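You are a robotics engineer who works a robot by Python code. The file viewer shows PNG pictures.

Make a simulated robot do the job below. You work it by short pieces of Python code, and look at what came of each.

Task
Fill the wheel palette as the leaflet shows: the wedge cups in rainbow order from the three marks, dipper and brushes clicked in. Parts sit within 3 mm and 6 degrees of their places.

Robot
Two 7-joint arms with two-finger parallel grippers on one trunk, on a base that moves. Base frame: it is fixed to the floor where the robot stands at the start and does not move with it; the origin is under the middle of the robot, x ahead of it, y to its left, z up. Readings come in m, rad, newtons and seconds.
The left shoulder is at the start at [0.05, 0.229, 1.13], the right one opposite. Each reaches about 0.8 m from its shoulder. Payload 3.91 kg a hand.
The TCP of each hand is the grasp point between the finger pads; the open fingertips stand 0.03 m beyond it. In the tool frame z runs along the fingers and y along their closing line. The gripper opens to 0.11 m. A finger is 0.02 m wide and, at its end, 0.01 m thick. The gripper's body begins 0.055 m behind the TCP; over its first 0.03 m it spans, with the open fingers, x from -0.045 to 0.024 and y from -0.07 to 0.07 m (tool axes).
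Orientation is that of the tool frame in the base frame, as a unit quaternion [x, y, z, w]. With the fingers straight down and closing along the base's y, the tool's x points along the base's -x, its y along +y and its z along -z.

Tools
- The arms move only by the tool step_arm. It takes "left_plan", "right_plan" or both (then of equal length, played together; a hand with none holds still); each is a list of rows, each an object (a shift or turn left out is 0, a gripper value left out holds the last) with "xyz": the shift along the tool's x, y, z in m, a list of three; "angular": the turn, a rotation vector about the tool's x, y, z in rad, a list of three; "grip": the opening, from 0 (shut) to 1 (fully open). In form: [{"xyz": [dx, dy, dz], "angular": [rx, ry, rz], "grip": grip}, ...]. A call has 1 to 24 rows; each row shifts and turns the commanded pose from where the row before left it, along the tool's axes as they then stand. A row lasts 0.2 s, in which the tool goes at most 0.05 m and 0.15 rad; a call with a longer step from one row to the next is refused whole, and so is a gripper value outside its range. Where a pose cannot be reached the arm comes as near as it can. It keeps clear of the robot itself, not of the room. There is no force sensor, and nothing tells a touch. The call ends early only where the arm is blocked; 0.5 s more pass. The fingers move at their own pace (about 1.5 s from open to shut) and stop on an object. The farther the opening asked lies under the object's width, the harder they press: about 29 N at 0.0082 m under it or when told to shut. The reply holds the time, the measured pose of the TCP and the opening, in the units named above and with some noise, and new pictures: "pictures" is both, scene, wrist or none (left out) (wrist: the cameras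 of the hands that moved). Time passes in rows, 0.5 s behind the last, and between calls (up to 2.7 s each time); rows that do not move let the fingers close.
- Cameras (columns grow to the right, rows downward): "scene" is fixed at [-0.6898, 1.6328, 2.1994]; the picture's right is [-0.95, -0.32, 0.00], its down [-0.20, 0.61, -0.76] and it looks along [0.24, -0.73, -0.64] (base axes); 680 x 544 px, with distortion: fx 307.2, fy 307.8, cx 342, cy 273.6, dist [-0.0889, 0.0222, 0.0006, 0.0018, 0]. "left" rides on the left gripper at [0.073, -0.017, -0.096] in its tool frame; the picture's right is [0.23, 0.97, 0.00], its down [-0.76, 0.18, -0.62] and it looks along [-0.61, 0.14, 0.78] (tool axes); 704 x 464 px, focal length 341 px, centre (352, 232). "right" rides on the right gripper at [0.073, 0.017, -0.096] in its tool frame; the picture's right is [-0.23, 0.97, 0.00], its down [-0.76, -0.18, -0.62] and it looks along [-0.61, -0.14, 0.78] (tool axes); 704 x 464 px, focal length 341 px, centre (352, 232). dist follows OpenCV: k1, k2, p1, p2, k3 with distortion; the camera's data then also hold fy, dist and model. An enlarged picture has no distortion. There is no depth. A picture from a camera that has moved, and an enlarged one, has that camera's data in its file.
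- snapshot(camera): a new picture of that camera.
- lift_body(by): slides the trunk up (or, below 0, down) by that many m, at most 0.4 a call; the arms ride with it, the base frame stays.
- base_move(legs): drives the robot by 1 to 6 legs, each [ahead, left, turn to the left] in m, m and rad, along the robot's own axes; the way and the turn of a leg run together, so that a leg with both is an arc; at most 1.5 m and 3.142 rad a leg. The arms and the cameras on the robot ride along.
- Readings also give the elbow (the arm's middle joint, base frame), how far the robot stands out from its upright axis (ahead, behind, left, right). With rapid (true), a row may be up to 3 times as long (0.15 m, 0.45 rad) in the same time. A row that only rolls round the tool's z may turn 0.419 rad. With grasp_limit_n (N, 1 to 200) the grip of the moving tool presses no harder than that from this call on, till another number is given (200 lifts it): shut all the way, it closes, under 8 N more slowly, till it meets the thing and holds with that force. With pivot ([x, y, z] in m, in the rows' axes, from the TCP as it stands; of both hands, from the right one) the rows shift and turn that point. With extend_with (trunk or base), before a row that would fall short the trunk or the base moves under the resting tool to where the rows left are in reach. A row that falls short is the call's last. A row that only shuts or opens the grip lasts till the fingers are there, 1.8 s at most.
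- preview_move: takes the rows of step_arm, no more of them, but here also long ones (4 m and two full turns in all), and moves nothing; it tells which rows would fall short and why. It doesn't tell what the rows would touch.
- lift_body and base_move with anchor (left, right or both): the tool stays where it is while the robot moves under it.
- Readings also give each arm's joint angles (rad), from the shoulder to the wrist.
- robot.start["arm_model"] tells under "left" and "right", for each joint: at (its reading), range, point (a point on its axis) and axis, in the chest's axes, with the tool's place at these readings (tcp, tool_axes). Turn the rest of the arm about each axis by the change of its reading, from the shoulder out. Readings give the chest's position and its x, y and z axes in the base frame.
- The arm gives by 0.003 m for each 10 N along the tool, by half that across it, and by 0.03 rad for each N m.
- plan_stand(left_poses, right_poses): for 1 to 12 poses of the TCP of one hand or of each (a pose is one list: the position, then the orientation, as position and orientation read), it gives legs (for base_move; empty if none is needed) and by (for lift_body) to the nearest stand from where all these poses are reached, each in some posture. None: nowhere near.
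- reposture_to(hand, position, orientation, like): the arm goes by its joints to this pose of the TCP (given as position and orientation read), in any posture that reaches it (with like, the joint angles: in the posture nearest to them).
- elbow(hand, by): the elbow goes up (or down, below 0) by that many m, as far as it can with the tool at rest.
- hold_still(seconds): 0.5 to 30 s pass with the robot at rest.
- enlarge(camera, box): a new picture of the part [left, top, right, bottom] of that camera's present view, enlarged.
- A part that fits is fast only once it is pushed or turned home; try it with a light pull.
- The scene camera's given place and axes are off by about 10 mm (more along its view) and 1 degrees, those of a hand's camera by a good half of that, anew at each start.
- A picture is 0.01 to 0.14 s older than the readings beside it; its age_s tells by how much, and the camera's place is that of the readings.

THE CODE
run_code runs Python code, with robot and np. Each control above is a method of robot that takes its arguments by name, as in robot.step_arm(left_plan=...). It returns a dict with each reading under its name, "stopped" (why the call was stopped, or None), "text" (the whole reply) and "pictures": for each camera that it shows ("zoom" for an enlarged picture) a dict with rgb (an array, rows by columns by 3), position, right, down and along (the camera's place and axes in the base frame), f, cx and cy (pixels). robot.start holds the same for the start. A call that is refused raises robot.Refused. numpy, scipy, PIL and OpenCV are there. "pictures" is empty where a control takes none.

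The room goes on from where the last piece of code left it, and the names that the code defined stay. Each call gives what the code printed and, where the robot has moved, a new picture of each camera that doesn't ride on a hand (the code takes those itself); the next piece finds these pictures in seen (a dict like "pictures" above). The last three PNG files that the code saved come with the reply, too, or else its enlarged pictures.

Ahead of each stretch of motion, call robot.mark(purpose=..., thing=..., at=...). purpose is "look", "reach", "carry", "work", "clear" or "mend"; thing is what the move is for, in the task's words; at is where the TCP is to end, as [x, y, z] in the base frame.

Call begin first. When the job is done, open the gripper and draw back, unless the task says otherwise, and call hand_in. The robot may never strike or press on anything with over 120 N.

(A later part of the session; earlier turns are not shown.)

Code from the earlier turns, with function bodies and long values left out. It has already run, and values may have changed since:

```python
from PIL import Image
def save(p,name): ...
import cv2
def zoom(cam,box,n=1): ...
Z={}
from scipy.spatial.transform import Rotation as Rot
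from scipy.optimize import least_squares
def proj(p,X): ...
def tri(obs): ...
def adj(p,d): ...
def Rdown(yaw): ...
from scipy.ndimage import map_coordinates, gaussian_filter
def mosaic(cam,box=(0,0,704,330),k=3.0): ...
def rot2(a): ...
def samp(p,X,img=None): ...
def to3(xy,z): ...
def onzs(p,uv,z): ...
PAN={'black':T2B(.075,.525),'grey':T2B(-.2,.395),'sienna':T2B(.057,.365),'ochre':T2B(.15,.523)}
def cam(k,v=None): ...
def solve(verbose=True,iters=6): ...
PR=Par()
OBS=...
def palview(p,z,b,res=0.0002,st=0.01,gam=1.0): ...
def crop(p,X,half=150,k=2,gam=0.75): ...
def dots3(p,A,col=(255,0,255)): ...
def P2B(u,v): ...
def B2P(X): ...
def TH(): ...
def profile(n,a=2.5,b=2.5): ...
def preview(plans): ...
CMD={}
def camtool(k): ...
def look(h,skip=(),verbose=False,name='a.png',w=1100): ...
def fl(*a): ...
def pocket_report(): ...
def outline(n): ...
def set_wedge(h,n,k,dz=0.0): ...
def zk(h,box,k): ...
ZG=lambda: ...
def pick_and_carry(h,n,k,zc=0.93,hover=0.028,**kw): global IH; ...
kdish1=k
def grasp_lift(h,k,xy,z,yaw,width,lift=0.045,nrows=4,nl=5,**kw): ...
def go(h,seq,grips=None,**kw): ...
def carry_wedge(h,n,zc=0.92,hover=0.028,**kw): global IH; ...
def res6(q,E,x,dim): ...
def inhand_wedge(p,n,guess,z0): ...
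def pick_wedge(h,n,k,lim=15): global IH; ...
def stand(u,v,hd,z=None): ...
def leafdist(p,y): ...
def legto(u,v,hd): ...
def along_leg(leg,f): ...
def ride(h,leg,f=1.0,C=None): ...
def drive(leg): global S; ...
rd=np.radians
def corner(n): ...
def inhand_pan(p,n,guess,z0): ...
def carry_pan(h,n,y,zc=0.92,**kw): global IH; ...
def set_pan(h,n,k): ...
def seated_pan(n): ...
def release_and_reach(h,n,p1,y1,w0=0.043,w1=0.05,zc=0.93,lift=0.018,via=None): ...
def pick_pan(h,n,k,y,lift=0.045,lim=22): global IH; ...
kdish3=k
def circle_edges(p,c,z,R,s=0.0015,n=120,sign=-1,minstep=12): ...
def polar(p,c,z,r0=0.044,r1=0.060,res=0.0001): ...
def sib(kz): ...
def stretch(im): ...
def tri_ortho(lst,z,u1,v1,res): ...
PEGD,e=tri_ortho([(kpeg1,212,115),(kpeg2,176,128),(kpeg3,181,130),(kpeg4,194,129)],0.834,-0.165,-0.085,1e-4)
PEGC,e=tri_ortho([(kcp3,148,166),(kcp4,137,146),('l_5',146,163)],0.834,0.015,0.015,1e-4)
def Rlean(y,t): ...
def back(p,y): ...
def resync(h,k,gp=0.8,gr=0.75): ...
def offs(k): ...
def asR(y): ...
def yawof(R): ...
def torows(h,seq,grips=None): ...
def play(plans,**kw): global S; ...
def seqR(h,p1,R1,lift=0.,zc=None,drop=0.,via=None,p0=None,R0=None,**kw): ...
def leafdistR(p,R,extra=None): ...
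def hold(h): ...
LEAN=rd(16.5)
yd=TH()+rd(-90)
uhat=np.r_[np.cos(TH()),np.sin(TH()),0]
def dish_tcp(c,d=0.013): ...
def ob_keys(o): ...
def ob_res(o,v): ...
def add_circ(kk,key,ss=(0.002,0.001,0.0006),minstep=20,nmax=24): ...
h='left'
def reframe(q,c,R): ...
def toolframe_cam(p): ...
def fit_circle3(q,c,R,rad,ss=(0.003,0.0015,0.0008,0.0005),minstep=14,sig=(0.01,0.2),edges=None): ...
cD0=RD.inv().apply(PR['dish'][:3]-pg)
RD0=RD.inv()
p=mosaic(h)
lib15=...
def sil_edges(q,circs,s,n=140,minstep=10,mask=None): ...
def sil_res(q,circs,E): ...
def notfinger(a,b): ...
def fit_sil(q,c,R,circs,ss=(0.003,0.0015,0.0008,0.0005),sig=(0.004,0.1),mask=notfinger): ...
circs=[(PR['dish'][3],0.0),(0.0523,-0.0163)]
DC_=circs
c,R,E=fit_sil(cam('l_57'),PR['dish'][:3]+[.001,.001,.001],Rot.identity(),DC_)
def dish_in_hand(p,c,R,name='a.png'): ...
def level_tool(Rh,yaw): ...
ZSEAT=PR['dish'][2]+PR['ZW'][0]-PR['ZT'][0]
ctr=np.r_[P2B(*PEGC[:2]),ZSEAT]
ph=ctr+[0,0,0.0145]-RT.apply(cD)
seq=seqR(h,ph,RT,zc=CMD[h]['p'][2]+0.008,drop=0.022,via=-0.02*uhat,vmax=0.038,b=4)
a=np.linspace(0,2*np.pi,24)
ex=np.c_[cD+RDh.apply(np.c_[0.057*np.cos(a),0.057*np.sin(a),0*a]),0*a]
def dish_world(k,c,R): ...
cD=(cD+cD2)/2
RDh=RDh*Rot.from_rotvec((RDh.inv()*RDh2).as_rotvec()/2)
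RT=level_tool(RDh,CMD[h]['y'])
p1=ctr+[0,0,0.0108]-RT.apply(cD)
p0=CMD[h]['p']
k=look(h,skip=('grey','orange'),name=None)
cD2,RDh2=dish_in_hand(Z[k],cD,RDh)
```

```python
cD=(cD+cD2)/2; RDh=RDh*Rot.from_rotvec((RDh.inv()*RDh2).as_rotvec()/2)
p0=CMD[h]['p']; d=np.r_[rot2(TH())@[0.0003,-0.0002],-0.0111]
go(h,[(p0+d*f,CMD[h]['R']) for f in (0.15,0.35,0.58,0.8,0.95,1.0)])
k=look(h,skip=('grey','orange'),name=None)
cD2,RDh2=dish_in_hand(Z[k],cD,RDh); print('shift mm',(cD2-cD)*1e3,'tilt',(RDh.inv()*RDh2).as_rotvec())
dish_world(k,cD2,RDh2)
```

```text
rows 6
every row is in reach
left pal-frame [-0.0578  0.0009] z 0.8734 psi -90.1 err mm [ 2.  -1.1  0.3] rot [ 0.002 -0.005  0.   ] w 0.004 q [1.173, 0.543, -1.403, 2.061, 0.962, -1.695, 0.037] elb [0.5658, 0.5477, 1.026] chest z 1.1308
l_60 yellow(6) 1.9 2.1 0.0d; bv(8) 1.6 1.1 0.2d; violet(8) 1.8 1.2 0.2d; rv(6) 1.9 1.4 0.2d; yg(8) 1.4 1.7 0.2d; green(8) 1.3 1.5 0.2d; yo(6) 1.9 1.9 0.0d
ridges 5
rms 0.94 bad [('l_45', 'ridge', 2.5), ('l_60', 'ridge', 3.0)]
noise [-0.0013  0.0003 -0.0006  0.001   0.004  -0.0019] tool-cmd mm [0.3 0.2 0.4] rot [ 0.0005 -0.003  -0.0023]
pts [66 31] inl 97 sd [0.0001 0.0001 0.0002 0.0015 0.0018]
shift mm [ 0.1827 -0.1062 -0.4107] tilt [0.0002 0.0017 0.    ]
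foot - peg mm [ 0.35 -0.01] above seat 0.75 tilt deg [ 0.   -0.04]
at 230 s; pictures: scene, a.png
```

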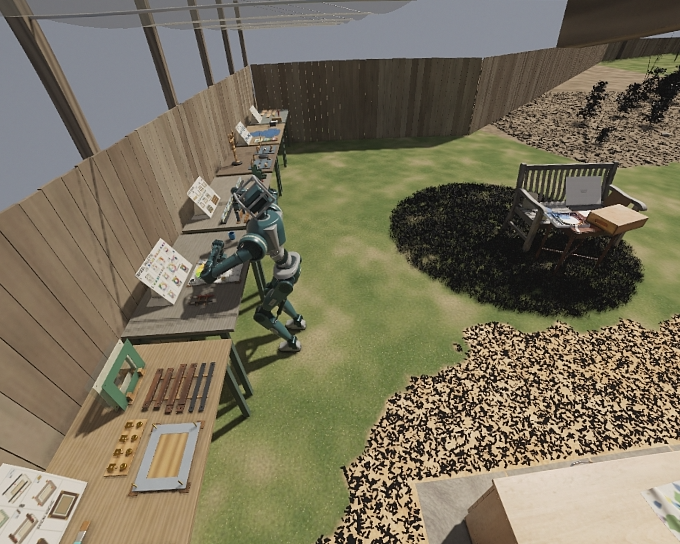

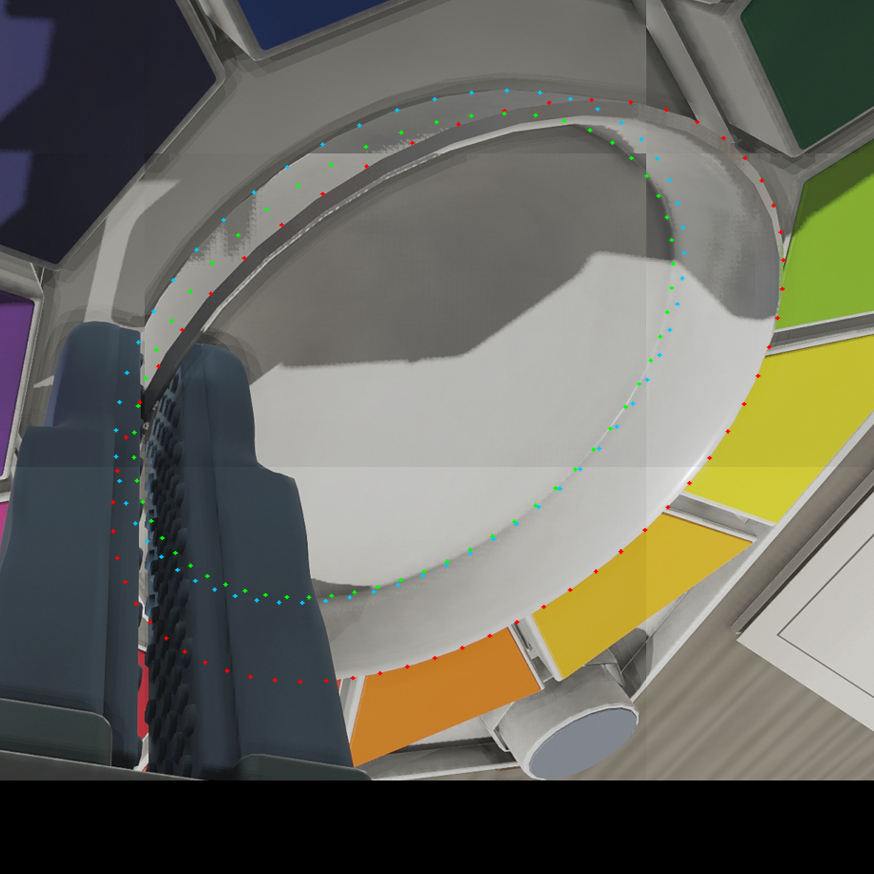

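```python
p0,R0=hold(h); zt=R0.apply([0,0,1])
robot.mark(purpose='work',thing='mixing dish',at=fl(p0+[0,0,-0.0025]))
seq=[(p0+[0,0,-d],R0) for d in (0.0012,0.0025,0.0025,0.0008,0.0,0.0)]
go(h,seq)
robot.mark(purpose='clear',thing='mixing dish',at=fl(p0-0.04*zt))
pr_=p0+0.0008*uhat; w=np.cumsum(profile(5)); seq=[(p0,R0)]+[(pr_-0.04*zt*f/w[-1],R0) for f in w]
go(h,seq,{0:0.010})
k=look(h,skip=('grey',),name='b.png')
c,R,E=fit_sil(cam(k),ctr.copy(),Rot.identity(),DC_); print('dish',(B2P(c)*1e3).round(2),'above seat %.2f'%((c[2]-ZSEAT)*1e3),'tilt',np.degrees(R.as_rotvec()).round(2)); pocket_report()
for n in PAN:
    if n+'@p' in PR.sd: print(n,(rot2(TH()).T@(PR[n+'@p']-corner(n))*1e3).round(2))
```

```text
rows 6
every row is in reach
left pal-frame [-0.0578  0.0009] z 0.8731 psi -90.1 err mm [ 2.  -1.1  0. ] rot [-0.    -0.001 -0.   ] w 0.004 q [1.173, 0.543, -1.401, 2.058, 0.965, -1.695, 0.033] elb [0.5658, 0.5477, 1.026] chest z 1.1307
rows 6
every row is in reach
left pal-frame [-0.069   0.0007] z 0.9098 psi -90.1 err mm [ 1.4 -1.9 -1.7] rot [0.001 0.001 0.   ] w 0.0104 q [1.225, 0.531, -1.342, 2.115, 1.052, -1.782, 0.07] elb [0.5732, 0.5481, 1.0421] chest z 1.1308
l_61 red(4) 1.5 -1.6 -0.1d; orange(6) 2.2 -1.5 0.3d; bv(8) 0.8 -1.2 -0.1d; violet(8) 0.9 -1.5 0.0d; rv(6) 1.0 -1.7 0.2d; yg(8) 2.1 -0.4 -0.0d; green(8) 1.7 -0.4 0.2d; yo(6) 2.5 -1.1 -0.1d; sienna(50) 1.2 -1.3
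ridges 11
rms 0.94 bad [('l_45', 'ridge', 2.5), ('l_60', 'ridge', 2.9), ('l_61', 'ridge', 2.9)]
noise [ 0.0003 -0.0017  0.      0.0011  0.0021  0.001 ] tool-cmd mm [ 0.2 -0.6 -0.7] rot [-0.0003  0.0004 -0.002 ]
pts [75 38] inl 113 sd [0.0001 0.     0.0001 0.0014 0.0017]
dish [-0.16  0.33] above seat 0.66 tilt [-0.02  0.02 -0.  ]
   blue [-0.48 -0.41] 0.03 deg;   red [ 0.08 -0.59] -0.01 deg;   yellow [ 0.32 -0.33] 0.22 deg;   ro [ 0.16 -0.55] -0.00 deg;   orange [-0.46 -0.36] 0.02 deg;   bv [ 0.05 -0.05] -0.01 deg;   violet [ 0.43 -0.05] 0.12 deg;   rv [-0.5  -0.49] 0.16 deg;   yg [ 0.14 -0.38] -0.03 deg;   green [-0.25  0.4 ] 0.07 deg;   teal [ 0.29 -0.37] -0.12 deg;   yo [-0.03 -0.37] -0.11 deg; ZW-ZT 4.15
black [-0.99 -0.52]
sienna [0.31 0.17]
at 233 s; pictures: scene, b.png
```

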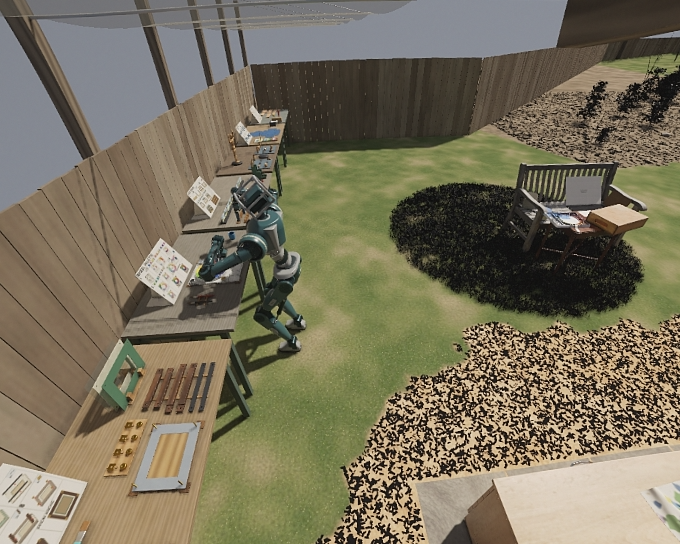

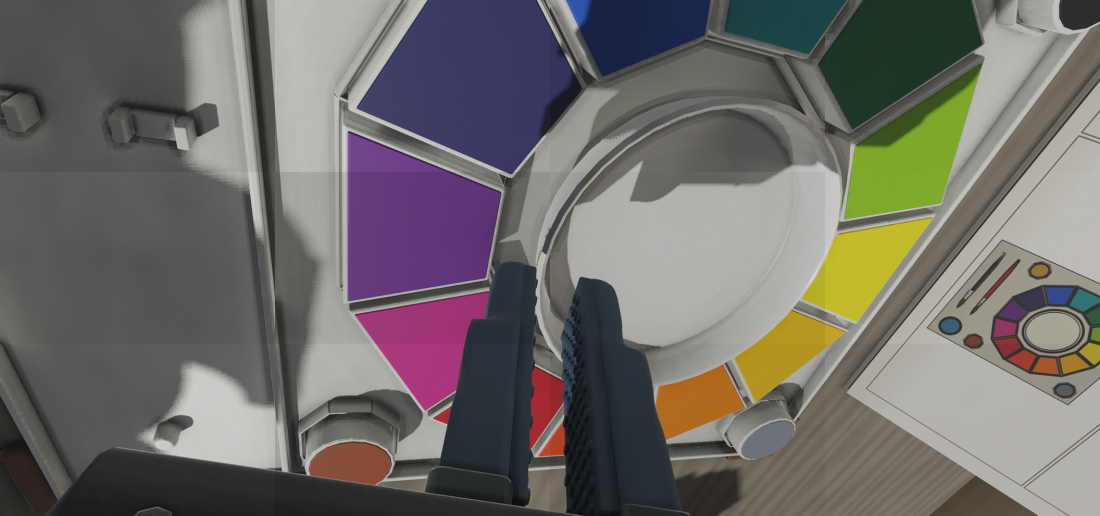

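```python
kL=k
kr=look('right',skip=('grey',),name='a.png')
Z['s_dip2']=zoom('scene',[218,224,246,248],3)
g,e=tri([(cam('r_dip'),678*1.5086,327*1.5086),(adj(Z['s_dip'],PR['Ds']),301,215)]); print(B2P(g),g[2],e)
ims=[crop(cam('r_dip'),g-[0,0,.025],150,2)['rgb'],crop(cam(kr),g-[0,0,.025],150,2)['rgb'],crop(cam('s_dip2'),g-[0,0,.025],200,1.5)['rgb']]
Image.fromarray(np.hstack(ims)).save('b.png')
```

```text
r_62 
ridges 3
rms 0.94 bad [('l_45', 'ridge', 2.5), ('l_60', 'ridge', 2.9), ('l_61', 'ridge', 2.9)]
noise [ 0.0002  0.0001 -0.0001 -0.0002 -0.0008 -0.0002] tool-cmd mm [-2.5 -0.1 -0.9] rot [ 0.0039  0.0007 -0.0019]
[-0.0702 -0.4356] 0.8758944372037141 [0.0002, 0.0002]
at 233 s; pictures: a.png, b.png
```

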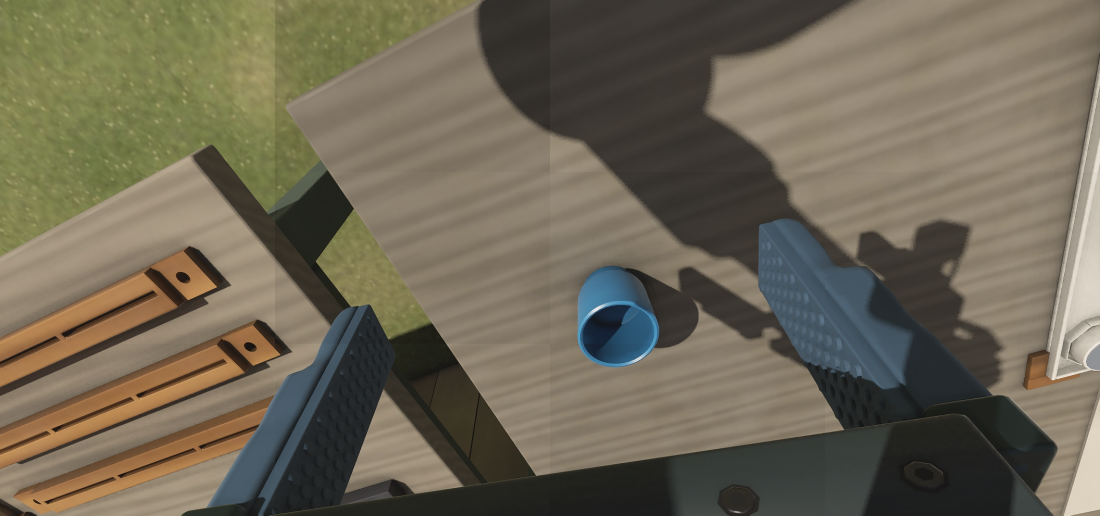

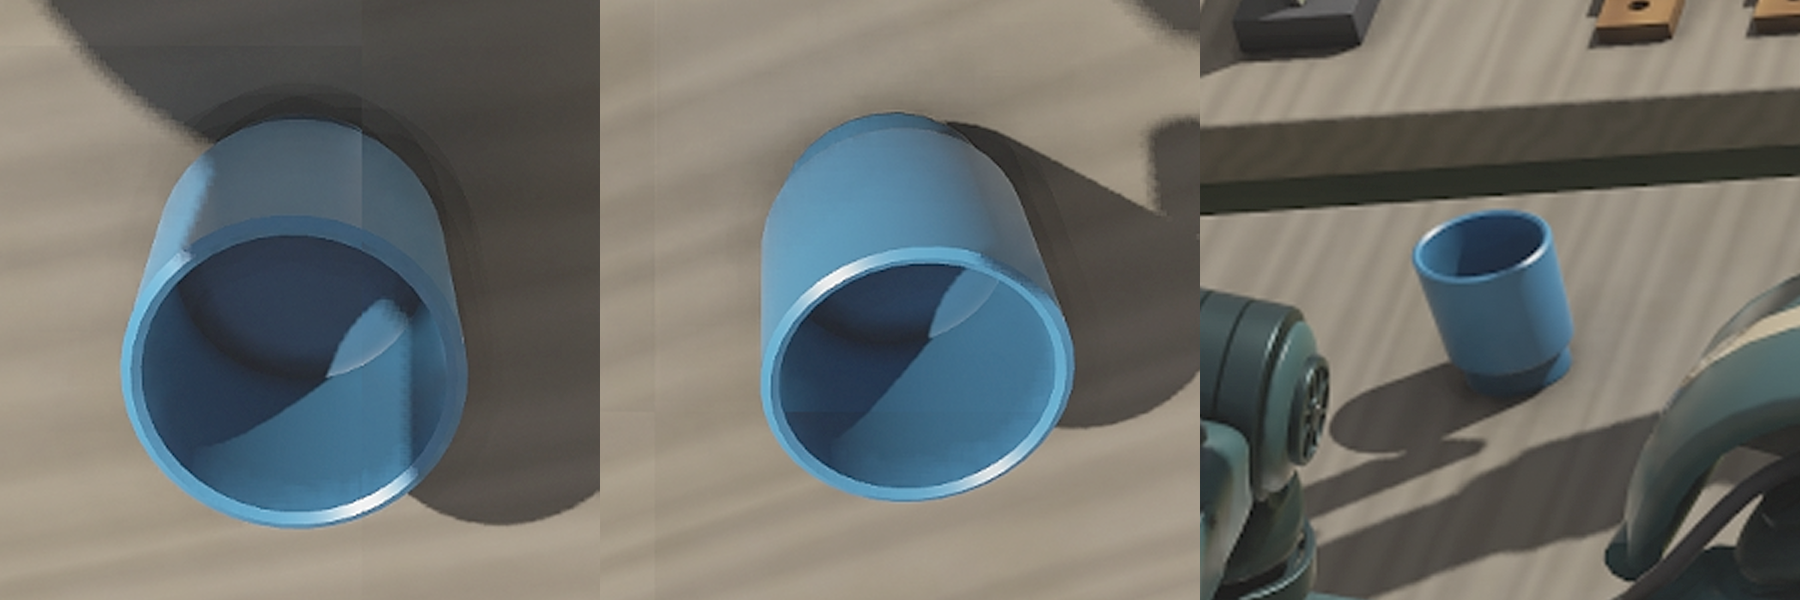

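```python
Z['l_leaf']=zoom('left',[585,145,704,265],3)
pl=cam('l_61'); 
save(Z['l_leaf'],'a.png')
def isblue(a,b): return a[2]-a[0]>25 and b[2]-b[0]<15
DIP=np.r_[g[:2],0.8765]; dc=[(0.0235,-0.0008),(0.0235,-0.043),(0.019,-0.0573)]
views=['r_dip',kr,'s_dip2']
for s in (0.003,0.0015,0.0008):
    EE=[(kk,sil_edges(reframe(cam(kk),DIP,Rot.identity()),dc,s if kk[0]!='s' else 0.003,mask=isblue)) for kk in views]
    def f(x):
        cc=[(x[3],-0.0008),(x[3],x[4]),(x[5],0.8191+0.0005-x[2])]
        return np.concatenate([sil_res(reframe(cam(kk),x[:3]+(np.r_[x[6:8],0] if kk[0]=='s' else 0),Rot.identity()),cc,E)/(2e-4 if kk[0]!='s' else 5e-4) for kk,E in EE]+[x[6:8]/0.002])
    r=least_squares(f,np.r_[DIP,dc[0][0],dc[1][1],dc[2][0],0,0],x_scale=1e-3,loss='cauchy'); x=r.x; DIP=x[:3].copy(); dc=[(x[3],-0.0008),(x[3],x[4]),(x[5],0.8196-x[2])]
    print(B2P(DIP),x[2:],[np.bincount(E[:,0].astype(int)) for kk,E in EE],np.median(np.abs(r.fun)))
def draw_dip(q,half,kk):
    v=crop(q,np.r_[0,0,-0.025],half,kk); a=np.linspace(0,2*np.pi,40); U=np.c_[np.cos(a),np.sin(a)]
    for (R_,z),col in zip(dc,[(255,0,0),(255,255,0),(0,255,0)]): dots3(v,to3(R_*U,z),col)
    return v['rgb']
Image.fromarray(np.hstack([draw_dip(reframe(cam(kk),DIP,Rot.identity()),150,1.6) for kk in views])).save('b.png')
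```

```text
[-0.0695 -0.435 ] [ 0.8778  0.0246 -0.0439  0.0205  0.0014 -0.0006] [array([20, 18,  4]), array([16, 16, 32]), array([ 0,  4, 12])] 0.5093452961142664
[-0.0693 -0.4351] [ 0.877   0.0248 -0.0416  0.0207  0.0012 -0.0003] [array([29, 17,  2]), array([41, 15, 32]), array([ 2,  4, 10])] 0.7077418450526194
[-0.0691 -0.4352] [ 0.8761  0.0249 -0.0405  0.0209  0.0013 -0.0011] [array([22, 16,  1]), array([63, 14, 34]), array([1, 5, 9])] 0.6005136921230676
at 233 s; pictures: a.png, b.png
```

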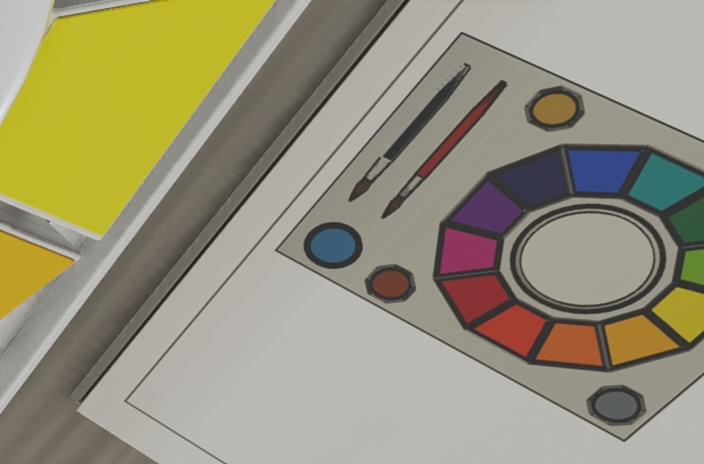

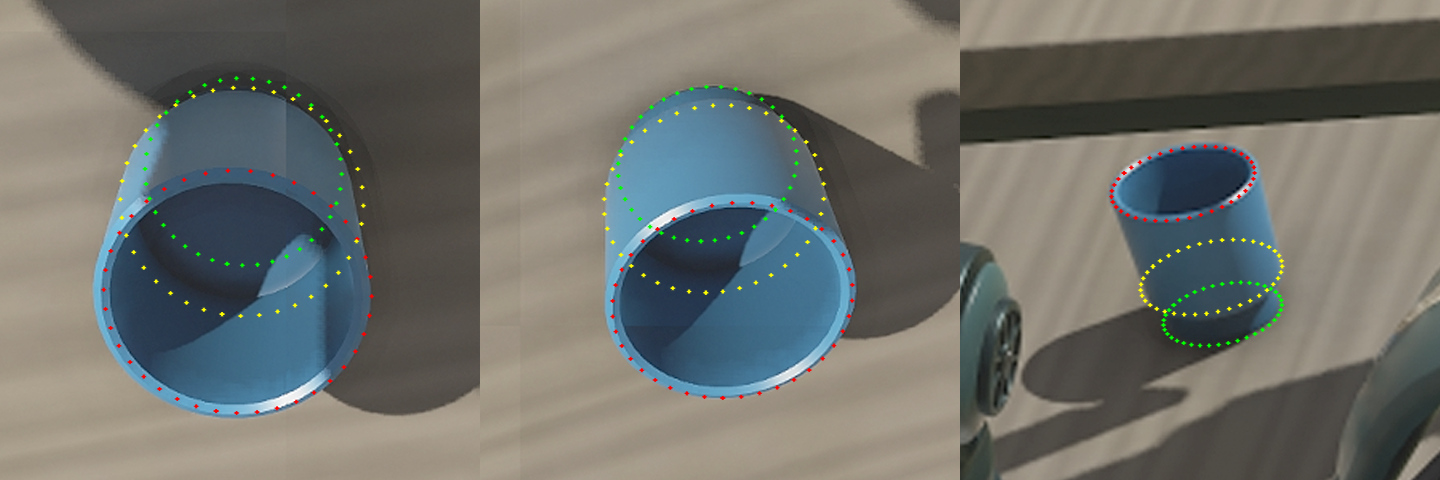

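```python
dc=[(0.026,-0.0008),(0.0238,-0.043),(0.0205,-0.0565)]; off=np.zeros((3,3))
for s in (0.003,0.002,0.0012,0.0008):
    EE=[(kk,sil_edges(reframe(cam(kk),DIP+off[i],Rot.identity()),dc,s if kk[0]!='s' else 0.003,mask=isblue)) for i,kk in enumerate(views)]
    def f(x):
        cc=[(x[3],-0.0008),(x[6],x[4]),(x[5],0.8191+0.0005-x[2])]; of=x[7:].reshape(3,3)
        return np.concatenate([sil_res(reframe(cam(kk),x[:3]+of[i],Rot.identity()),cc,E)/(2e-4 if kk[0]!='s' else 5e-4) for i,(kk,E) in enumerate(EE)]+[(of/np.array([[.0007],[.0007],[.002]])).ravel()])
    r=least_squares(f,np.r_[DIP,dc[0][0],dc[1][1],dc[2][0],dc[1][0],off.ravel()],x_scale=1e-3,loss='soft_l1'); x=r.x; DIP=x[:3].copy(); dc=[(x[3],-0.0008),(x[6],x[4]),(x[5],0.8196-x[2])]; off=x[7:].reshape(3,3)
    print(B2P(DIP),x[2:7],(off*1e3).round(1).tolist(),np.median(np.abs(r.fun)))
Image.fromarray(np.hstack([draw_dip(reframe(cam(kk),DIP+off[i],Rot.identity()),150,1.6) for i,kk in enumerate(views)])).save('b.png')
# leaflet homography from pans, dipper and dish centres
src=np.float32([[555,107.5],[390,282.5],[616,404.5],[333,244.5],[588,258]]); dst=np.float32([[-.1118,.1118],[-.1118,-.1118],[.1118,-.1118],[-.1784,-.1045],[0,0]])
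src2=np.float32([[462,33],[276,249],[625,440]])
Hm,_=cv2.findHomography(src,dst,0); ap=lambda q:cv2.perspectiveTransform(np.float32([q]),Hm)[0]
print('check',ap(src)-dst); print('corners',ap(src2))
print('black end, ferrule, hair, tip',ap([[467,66],[388,158],[368,180],[350,201]])); print('red',ap([[504,82],[421,176],[401,197],[383,217.5]]))
```

```text
[-0.0695 -0.4359] [ 0.8758  0.026  -0.0421  0.0197  0.0239] [[1.2, -0.2, -0.6], [-1.4, 0.2, 0.6], [0.2, 0.0, 0.0]] 0.2961375276314751
[-0.0697 -0.4358] [ 0.8762  0.026  -0.0422  0.0195  0.024 ] [[1.2, -0.1, -1.1], [-1.4, 0.1, 0.6], [0.2, 0.2, 0.0]] 0.24324546246199363
[-0.0698 -0.4357] [ 0.8765  0.0259 -0.0421  0.0194  0.024 ] [[1.3, -0.1, -1.3], [-1.5, 0.1, 0.7], [0.1, 0.2, 0.0]] 0.24355985250057097
[-0.0699 -0.4357] [ 0.8765  0.0259 -0.0423  0.0194  0.0239] [[1.3, -0.1, -1.1], [-1.4, 0.1, 0.6], [0.2, 0.2, 0.0]] 0.2236152810647027
check [[-0.0003 -0.0004]
 [ 0.      0.0001]
 [-0.0004 -0.0004]
 [-0.     -0.0001]
 [ 0.0007  0.0007]]
corners [[-0.2184  0.1382]
 [-0.2192 -0.139 ]
 [ 0.14   -0.139 ]]
black end, ferrule, hair, tip [[-0.1952  0.1129]
 [-0.1941  0.0016]
 [-0.1946 -0.0273]
 [-0.1944 -0.0552]]
red [[-0.1606  0.1135]
 [-0.1592  0.0001]
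 [-0.1599 -0.0276]
 [-0.1595 -0.0547]]
at 233 s; pictures: b.png
```

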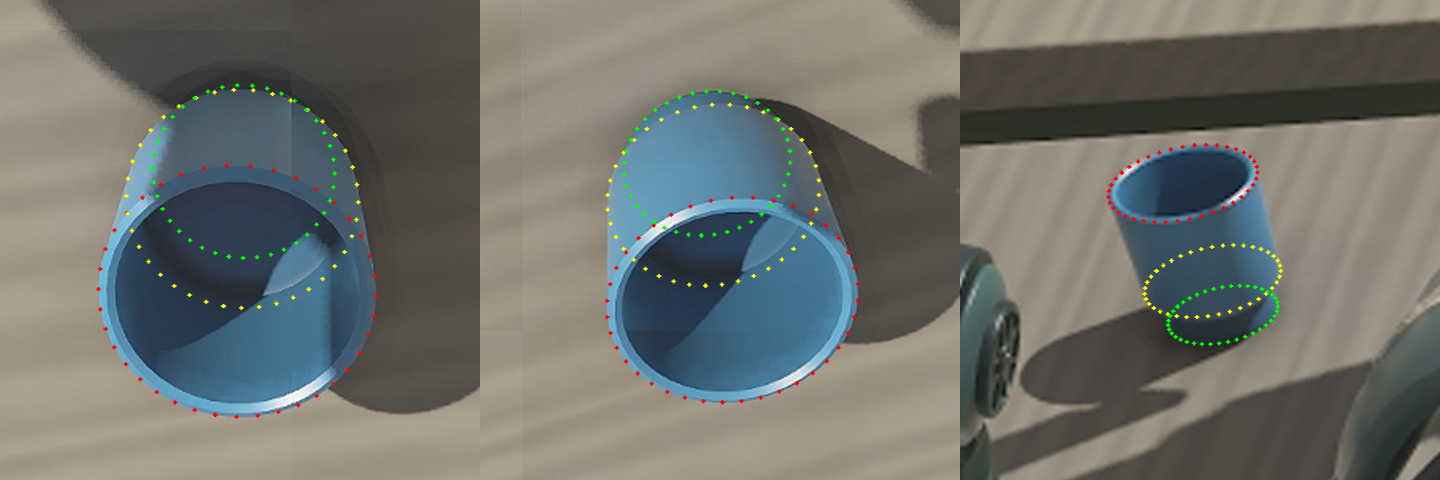

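```python
resync('left',kL,gp=0.6,gr=0.5); resync('right',kr,gp=0.7,gr=0.6)
yr=TH()+rd(-20)
robot.mark(purpose='reach',thing='dipper',at=fl(DIP[:2],0.868))
sl=seqR('left',np.r_[P2B(-0.0072,0.3277),0.8885],Rdown(TH()),zc=0.915); N=len(sl)
sr=seqR('right',np.r_[DIP[:2],0.921],Rdown(yr),zc=0.95,n=N)
r=preview({'left':(sl,),'right':(sr,)}); assert 'every row is in reach' in r['text']
play({'left':(sl,{2:0.026}),'right':(sr,{0:0.068})})
kr=look('right',name='a.png',w=900)
kb=look('left',name='b.png')
```

```text
resync [ 0.1 -0.4 -0.4] [ 0.0001  0.0003 -0.0006]
resync [-1.8 -0.1 -0.6] [ 0.0018  0.0008 -0.0014]
every row is in reach
left pal-frame [-0.0067  0.3257] z 0.8885 psi -0.0 err mm [ 1.3 -1.7  0. ] rot [-0.003  0.005 -0.001] w 0.0261 q [0.934, 1.344, -1.016, 1.833, 1.426, -1.545, 0.621] elb [0.3587, 0.6557, 1.0916] chest z 1.135
right pal-frame [-0.0701 -0.4355] z 0.9214 psi -20.0 err mm [-0.3  0.2  0.4] rot [0.004 0.    0.005] w 0.0679 q [1.312, 1.087, -1.304, 1.679, -1.684, 1.616, -2.396] elb [0.6748, -0.3166, 1.0992] chest z 1.135
r_63 
ridges 0
rms 0.94 bad [('l_45', 'ridge', 2.5), ('l_60', 'ridge', 2.9), ('l_61', 'ridge', 2.9)]
noise [0. 0. 0. 0. 0. 0.] tool-cmd mm [-2.4 -1.1 -0.7] rot [ 0.0025 -0.0009  0.0042]
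l_64 
ridges 0
rms 0.94 bad [('l_45', 'ridge', 2.5), ('l_60', 'ridge', 2.9), ('l_61', 'ridge', 2.9)]
noise [0. 0. 0. 0. 0. 0.] tool-cmd mm [-0.  -0.2  1.7] rot [-0.0024  0.0054 -0.0016]
at 236 s; pictures: scene, a.png, b.png
```

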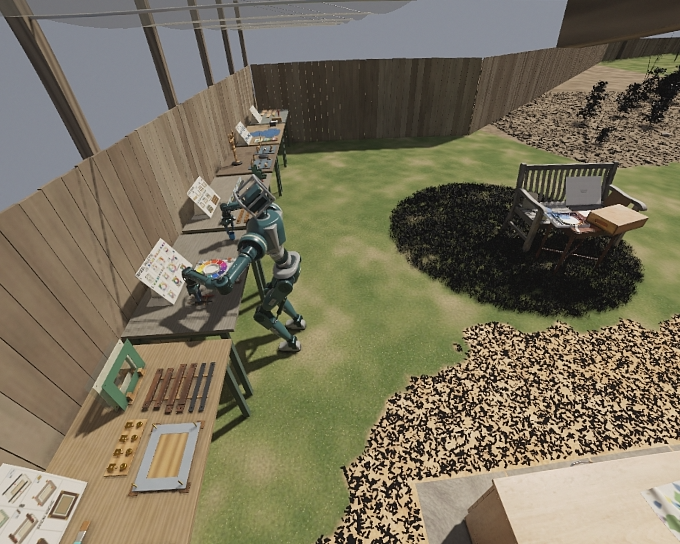

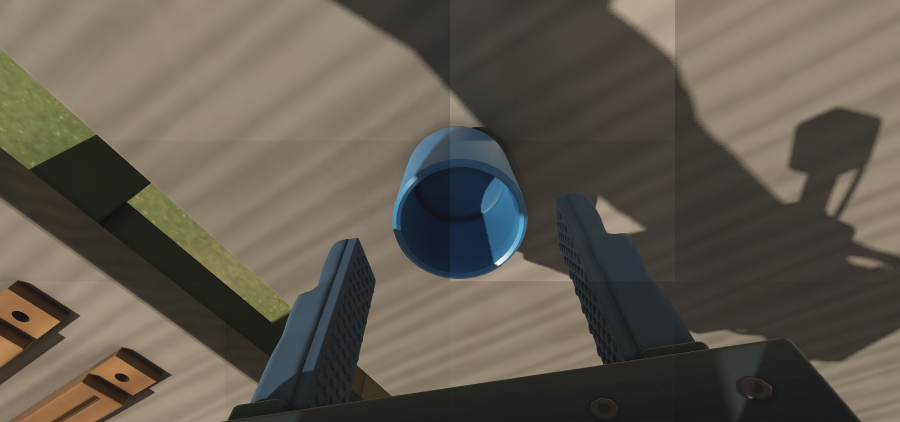

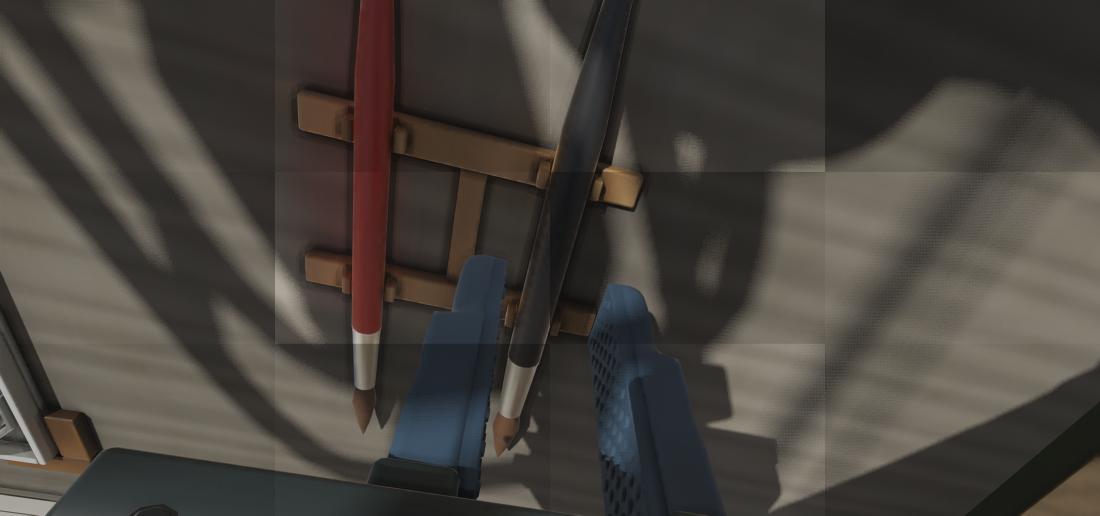

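```python
def isblue(a,b): return a[2]-a[0]>25 and not (b[2]-b[0]>15)
def fit_dip(q,c,R,sig=(0.005,0.1),free=True):
    return fit_sil(q,c,R,dc,ss=(0.003,0.002,0.001,0.0006),sig=sig,mask=isblue)
c,R,E=fit_dip(cam(kr),DIP.copy(),Rot.identity(),sig=(0.005,0.001)); print((c-DIP)*1e3,R.as_rotvec())
Image.fromarray(draw_dip(reframe(cam(kr),c,R),230,1.6)).save('b.png')
h='right'; resync(h,kr,gp=0.8,gr=0.6)
pg=np.r_[c[:2],c[2]-0.004]; RG_=Rdown(yr)
seq=seqR(h,pg,RG_,n=5); seq+=[seq[-1]]*4; gi=len(seq)-3
w=np.cumsum(profile(5)); seq+=[(pg+[0,0,0.035*f/w[-1]],RG_) for f in w]
go(h,seq,{gi:0.04})
p=mosaic(h); cP0=RG_.inv().apply(c-pg); RP0=RG_.inv()
cP,RPh,E=fit_dip(toolframe_cam(p),cP0,RP0); print('in hand',cP*1e3,'planned',cP0*1e3,'tilt',(RP0.inv()*RPh).as_rotvec())
Image.fromarray(draw_dip(reframe(toolframe_cam(p),cP,RPh),330,1.3)).save('a.png')
```

```text
pts [78 35  2] inl 115 sd [0.0001 0.     0.0001 0.001  0.0012]
[-0.7392 -0.8608 -0.7791] [0.0003 0.0004 0.    ]
resync [-1.9 -0.9 -0.5] [ 0.0019 -0.0003  0.0028]
rows 14
every row is in reach
right pal-frame [-0.0689 -0.4365] z 0.9087 psi -20.0 err mm [1.9 0.5 2. ] rot [ 0.004  0.    -0.007] w 0.05 q [1.283, 1.079, -1.306, 1.663, -1.703, 1.59, -2.393] elb [0.6765, -0.3184, 1.0953] chest z 1.135
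pts [37 25 17] inl 78 sd [0.0003 0.0002 0.0002 0.0054 0.0064]
in hand [ 1.2851 -0.071  -4.2249] planned [ 0.  0. -4.] tilt [-0.0016  0.0033 -0.    ]
at 240 s; pictures: scene, b.png, a.png
```

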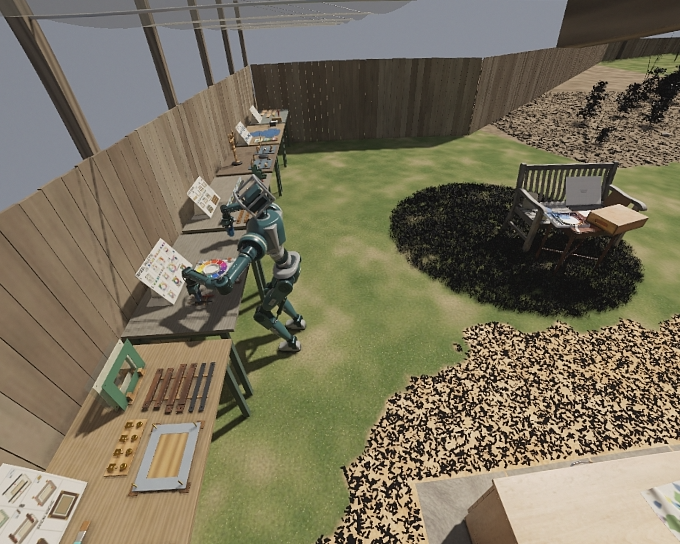

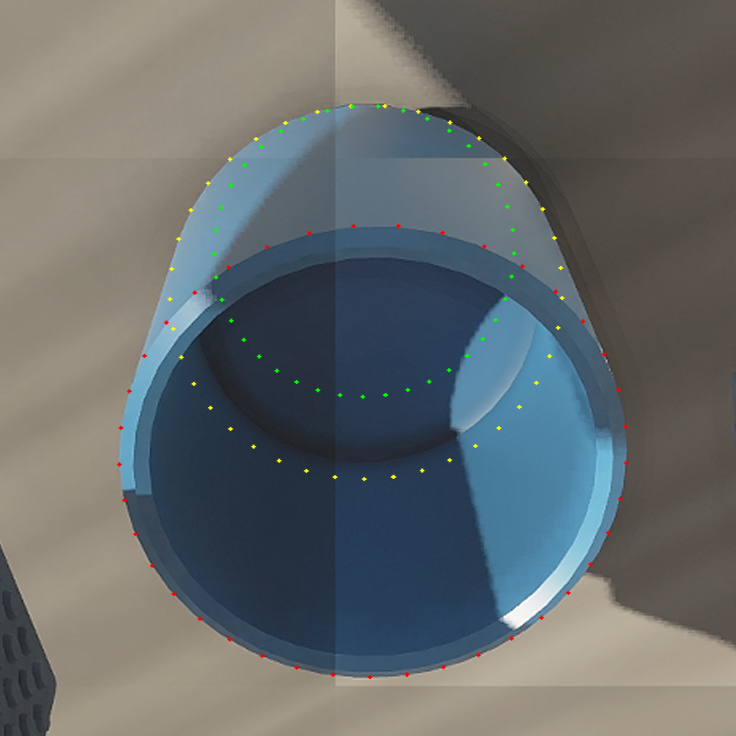

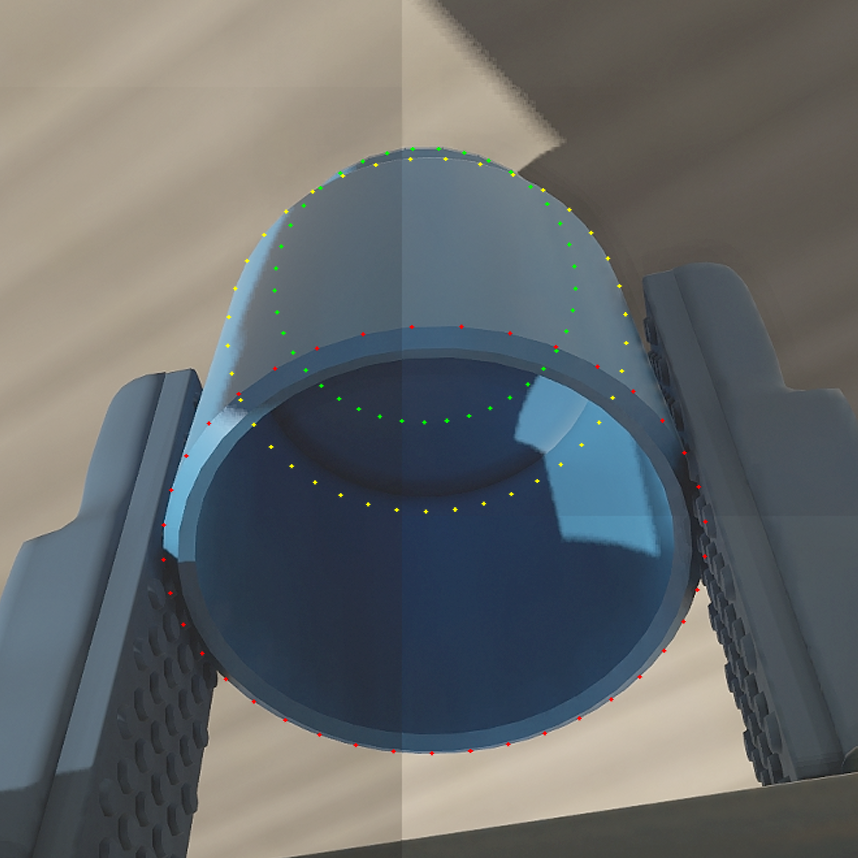

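```python
HD=0.0571; ZFL=PR['ZT'][0]-0.0193+0.0042; print(ZFL,PR['ZF'])
peg=np.r_[P2B(*PEGD[:2]),ZFL]
def foot_in_tool(c,R): return c+R.apply([0,0,-HD])
fP=foot_in_tool(cP,RPh)
robot.mark(purpose='carry',thing='dipper',at=fl(peg-RG_.apply(fP)))
seq=seqR(h,peg+[0,0,0.0145]-RG_.apply(fP),RG_,zc=CMD[h]['p'][2]+0.003,drop=0.012,via=-0.012*uhat,vmax=0.038,b=4)
go(h,seq)
kr=look(h,name='b.png',verbose=True)
def dip_world(k,c,R):
    t,Rt=camtool(k); F=t+Rt.apply(foot_in_tool(c,R)); n=(Rt*R).apply([0,0,1])
    print('foot - peg mm',((B2P(F)-PEGD[:2])*1e3).round(2),'above floor %.2f'%((F[2]-ZFL)*1e3),'tilt deg',np.degrees(rot2(TH()).T@n[:2]).round(2)); return F,n
cP2,RPh2,E=fit_dip(toolframe_cam(Z[kr]),cP,RPh); print('in hand',cP2*1e3,'tilt',(RP0.inv()*RPh2).as_rotvec())
Image.fromarray(draw_dip(reframe(toolframe_cam(Z[kr]),cP2,RPh2),330,1.0)).save('a.png')
dip_world(kr,cP2,RPh2); dip_world(kr,cP,RPh)
```

```text
0.8239938298659423 [0.8237]
rows 13
every row is in reach
right pal-frame [-0.1715 -0.1046] z 0.8918 psi -20.0 err mm [4.8 2.4 0.4] rot [ 0.002  0.    -0.007] w 0.05 q [1.269, 0.422, -1.461, 2.145, -1.815, 1.703, -1.267] elb [0.7579, -0.1392, 1.043] chest z 1.1314
r_65 bv(4) -0.2 -1.1 0.2d; violet(8) -0.3 -0.9 0.0d; rv(8) -0.4 -0.8 0.2d
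ridges 1
rms 0.94 bad [('l_45', 'ridge', 2.5), ('l_60', 'ridge', 2.9), ('l_61', 'ridge', 2.9)]
Dl [-0.0004 -0.0025 -0.003  -0.0002 -0.0046  0.0069] +- [0.0001 0.0004 0.0006 0.0003 0.0004 0.0004]
Dr [-0.0042 -0.0017 -0.0109 -0.0047 -0.0019  0.0038] +- [0.0004 0.0006 0.0007 0.0013 0.0012 0.0009]
pal [0.7884 0.3142 0.4076] +- [0.0001 0.0001 0.0004]
ZT [0.839] +- [0.0007]
ZP [0.839] +- [0.0007]
ZF [0.8236] +- [0.0007]
ZW [0.8431] +- [0.0007]
ZQ [0.8437] +- [0.0008]
dim [0.0543 0.0308 0.044 ] +- [0. 0. 0.]
rp [0.0165] +- [0.]
rm [0.091  0.0089] +- [0. 0.]
ring [0.0658 0.116  0.8303] +- [0.     0.0001 0.0007]
noise [ 0.0005  0.0004 -0.0004 -0.0016  0.0009  0.0013] tool-cmd mm [2.3 3.1 0.1] rot [ 0.0024 -0.0009 -0.0054]
pts [23] inl 23 sd [0.0014 0.0007 0.0008 0.0209 0.0613]
in hand [-0.6361 -1.037  -1.8943] tilt [ 0.0082 -0.0047 -0.0004]
foot - peg mm [5.59 0.8 ] above floor 12.31 tilt deg [-0.54 -0.43]
foot - peg mm [3.48 2.04] above floor 14.64 tilt deg [ 0.11 -0.1 ]
at 242 s; pictures: scene, b.png, a.png
```

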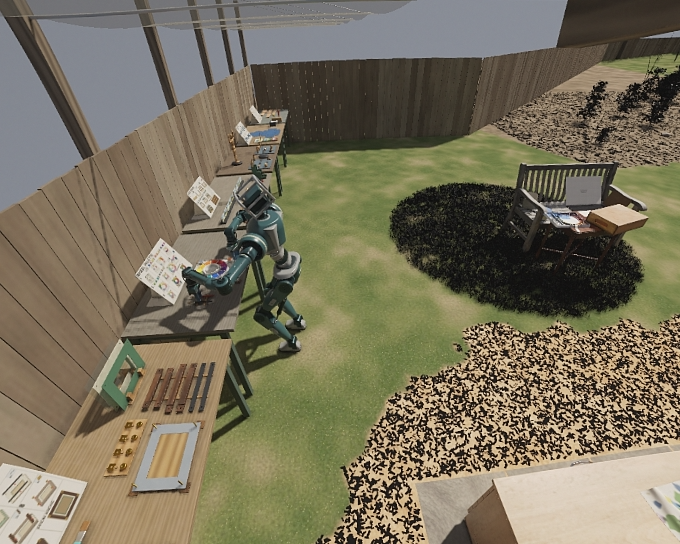

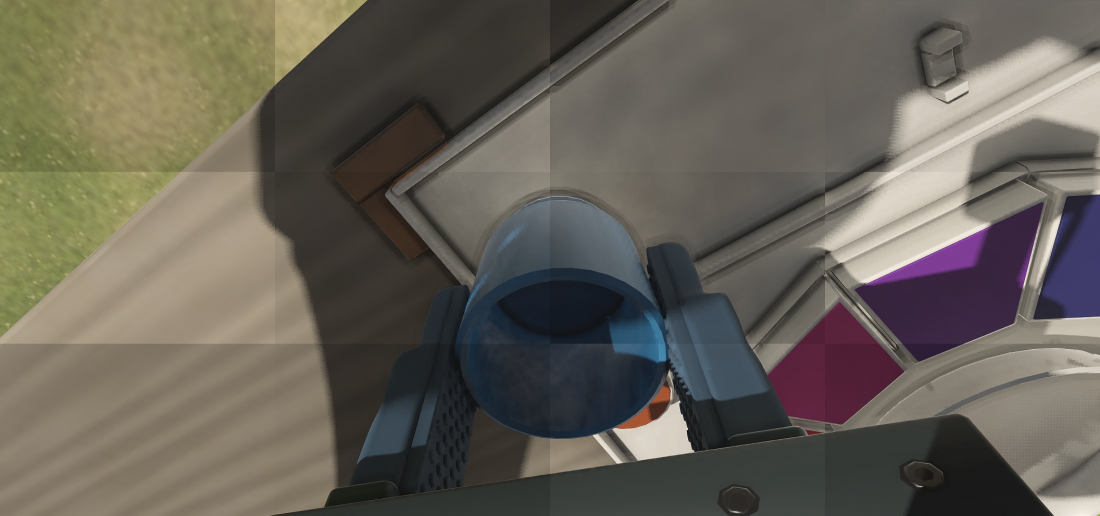

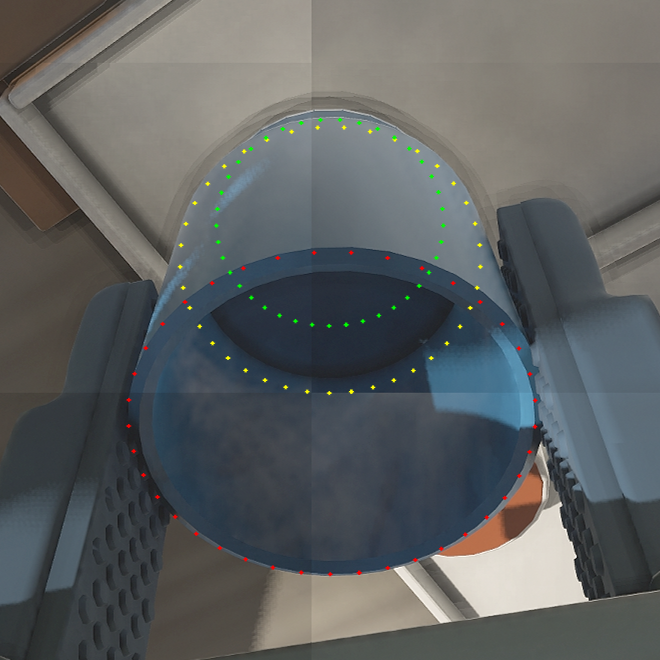

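```python
def isblue(a,b): return a[2]-a[0]>7 and b[2]-b[0]<3
def fit_dip(q,c,R,sig=(0.005,0.1)):
    return fit_sil(q,c,R,dc,ss=(0.002,0.001,0.0006),sig=sig,mask=isblue)
c1,R1,E=fit_dip(toolframe_cam(p),cP,RPh); print('after lift',c1*1e3,(RP0.inv()*R1).as_rotvec(),foot_in_tool(c1,R1)*1e3)
cP2,RPh2,E=fit_dip(toolframe_cam(Z[kr]),cP,RPh); print('now',cP2*1e3,(RP0.inv()*RPh2).as_rotvec(),foot_in_tool(cP2,RPh2)*1e3)
b=(-0.23,-0.125,-0.15,0.03)
ims=[palview(cam(kk),0.8303,b,res=0.0002,st=0.01,gam=0.7) for kk in [kr,'l_52','l_30','l_27']]
Image.fromarray(np.vstack([np.hstack(ims[:2]),np.hstack(ims[2:])])).save('a.png')
```

```text
pts [49 33 25] inl 107 sd [0.0003 0.0001 0.0001 0.0034 0.0051]
after lift [ 1.2959 -0.0494 -4.323 ] [-0.0013  0.0047 -0.    ] [ 1.5656 -0.1079 52.7763]
pts [32 34 27] inl 87 sd [0.0003 0.0002 0.0002 0.0059 0.0064]
now [ 1.2025  0.7111 -3.8885] [-0.0216  0.0025  0.0002] [ 1.4195 -0.5099 53.198 ]
at 242 s; pictures: a.png
```

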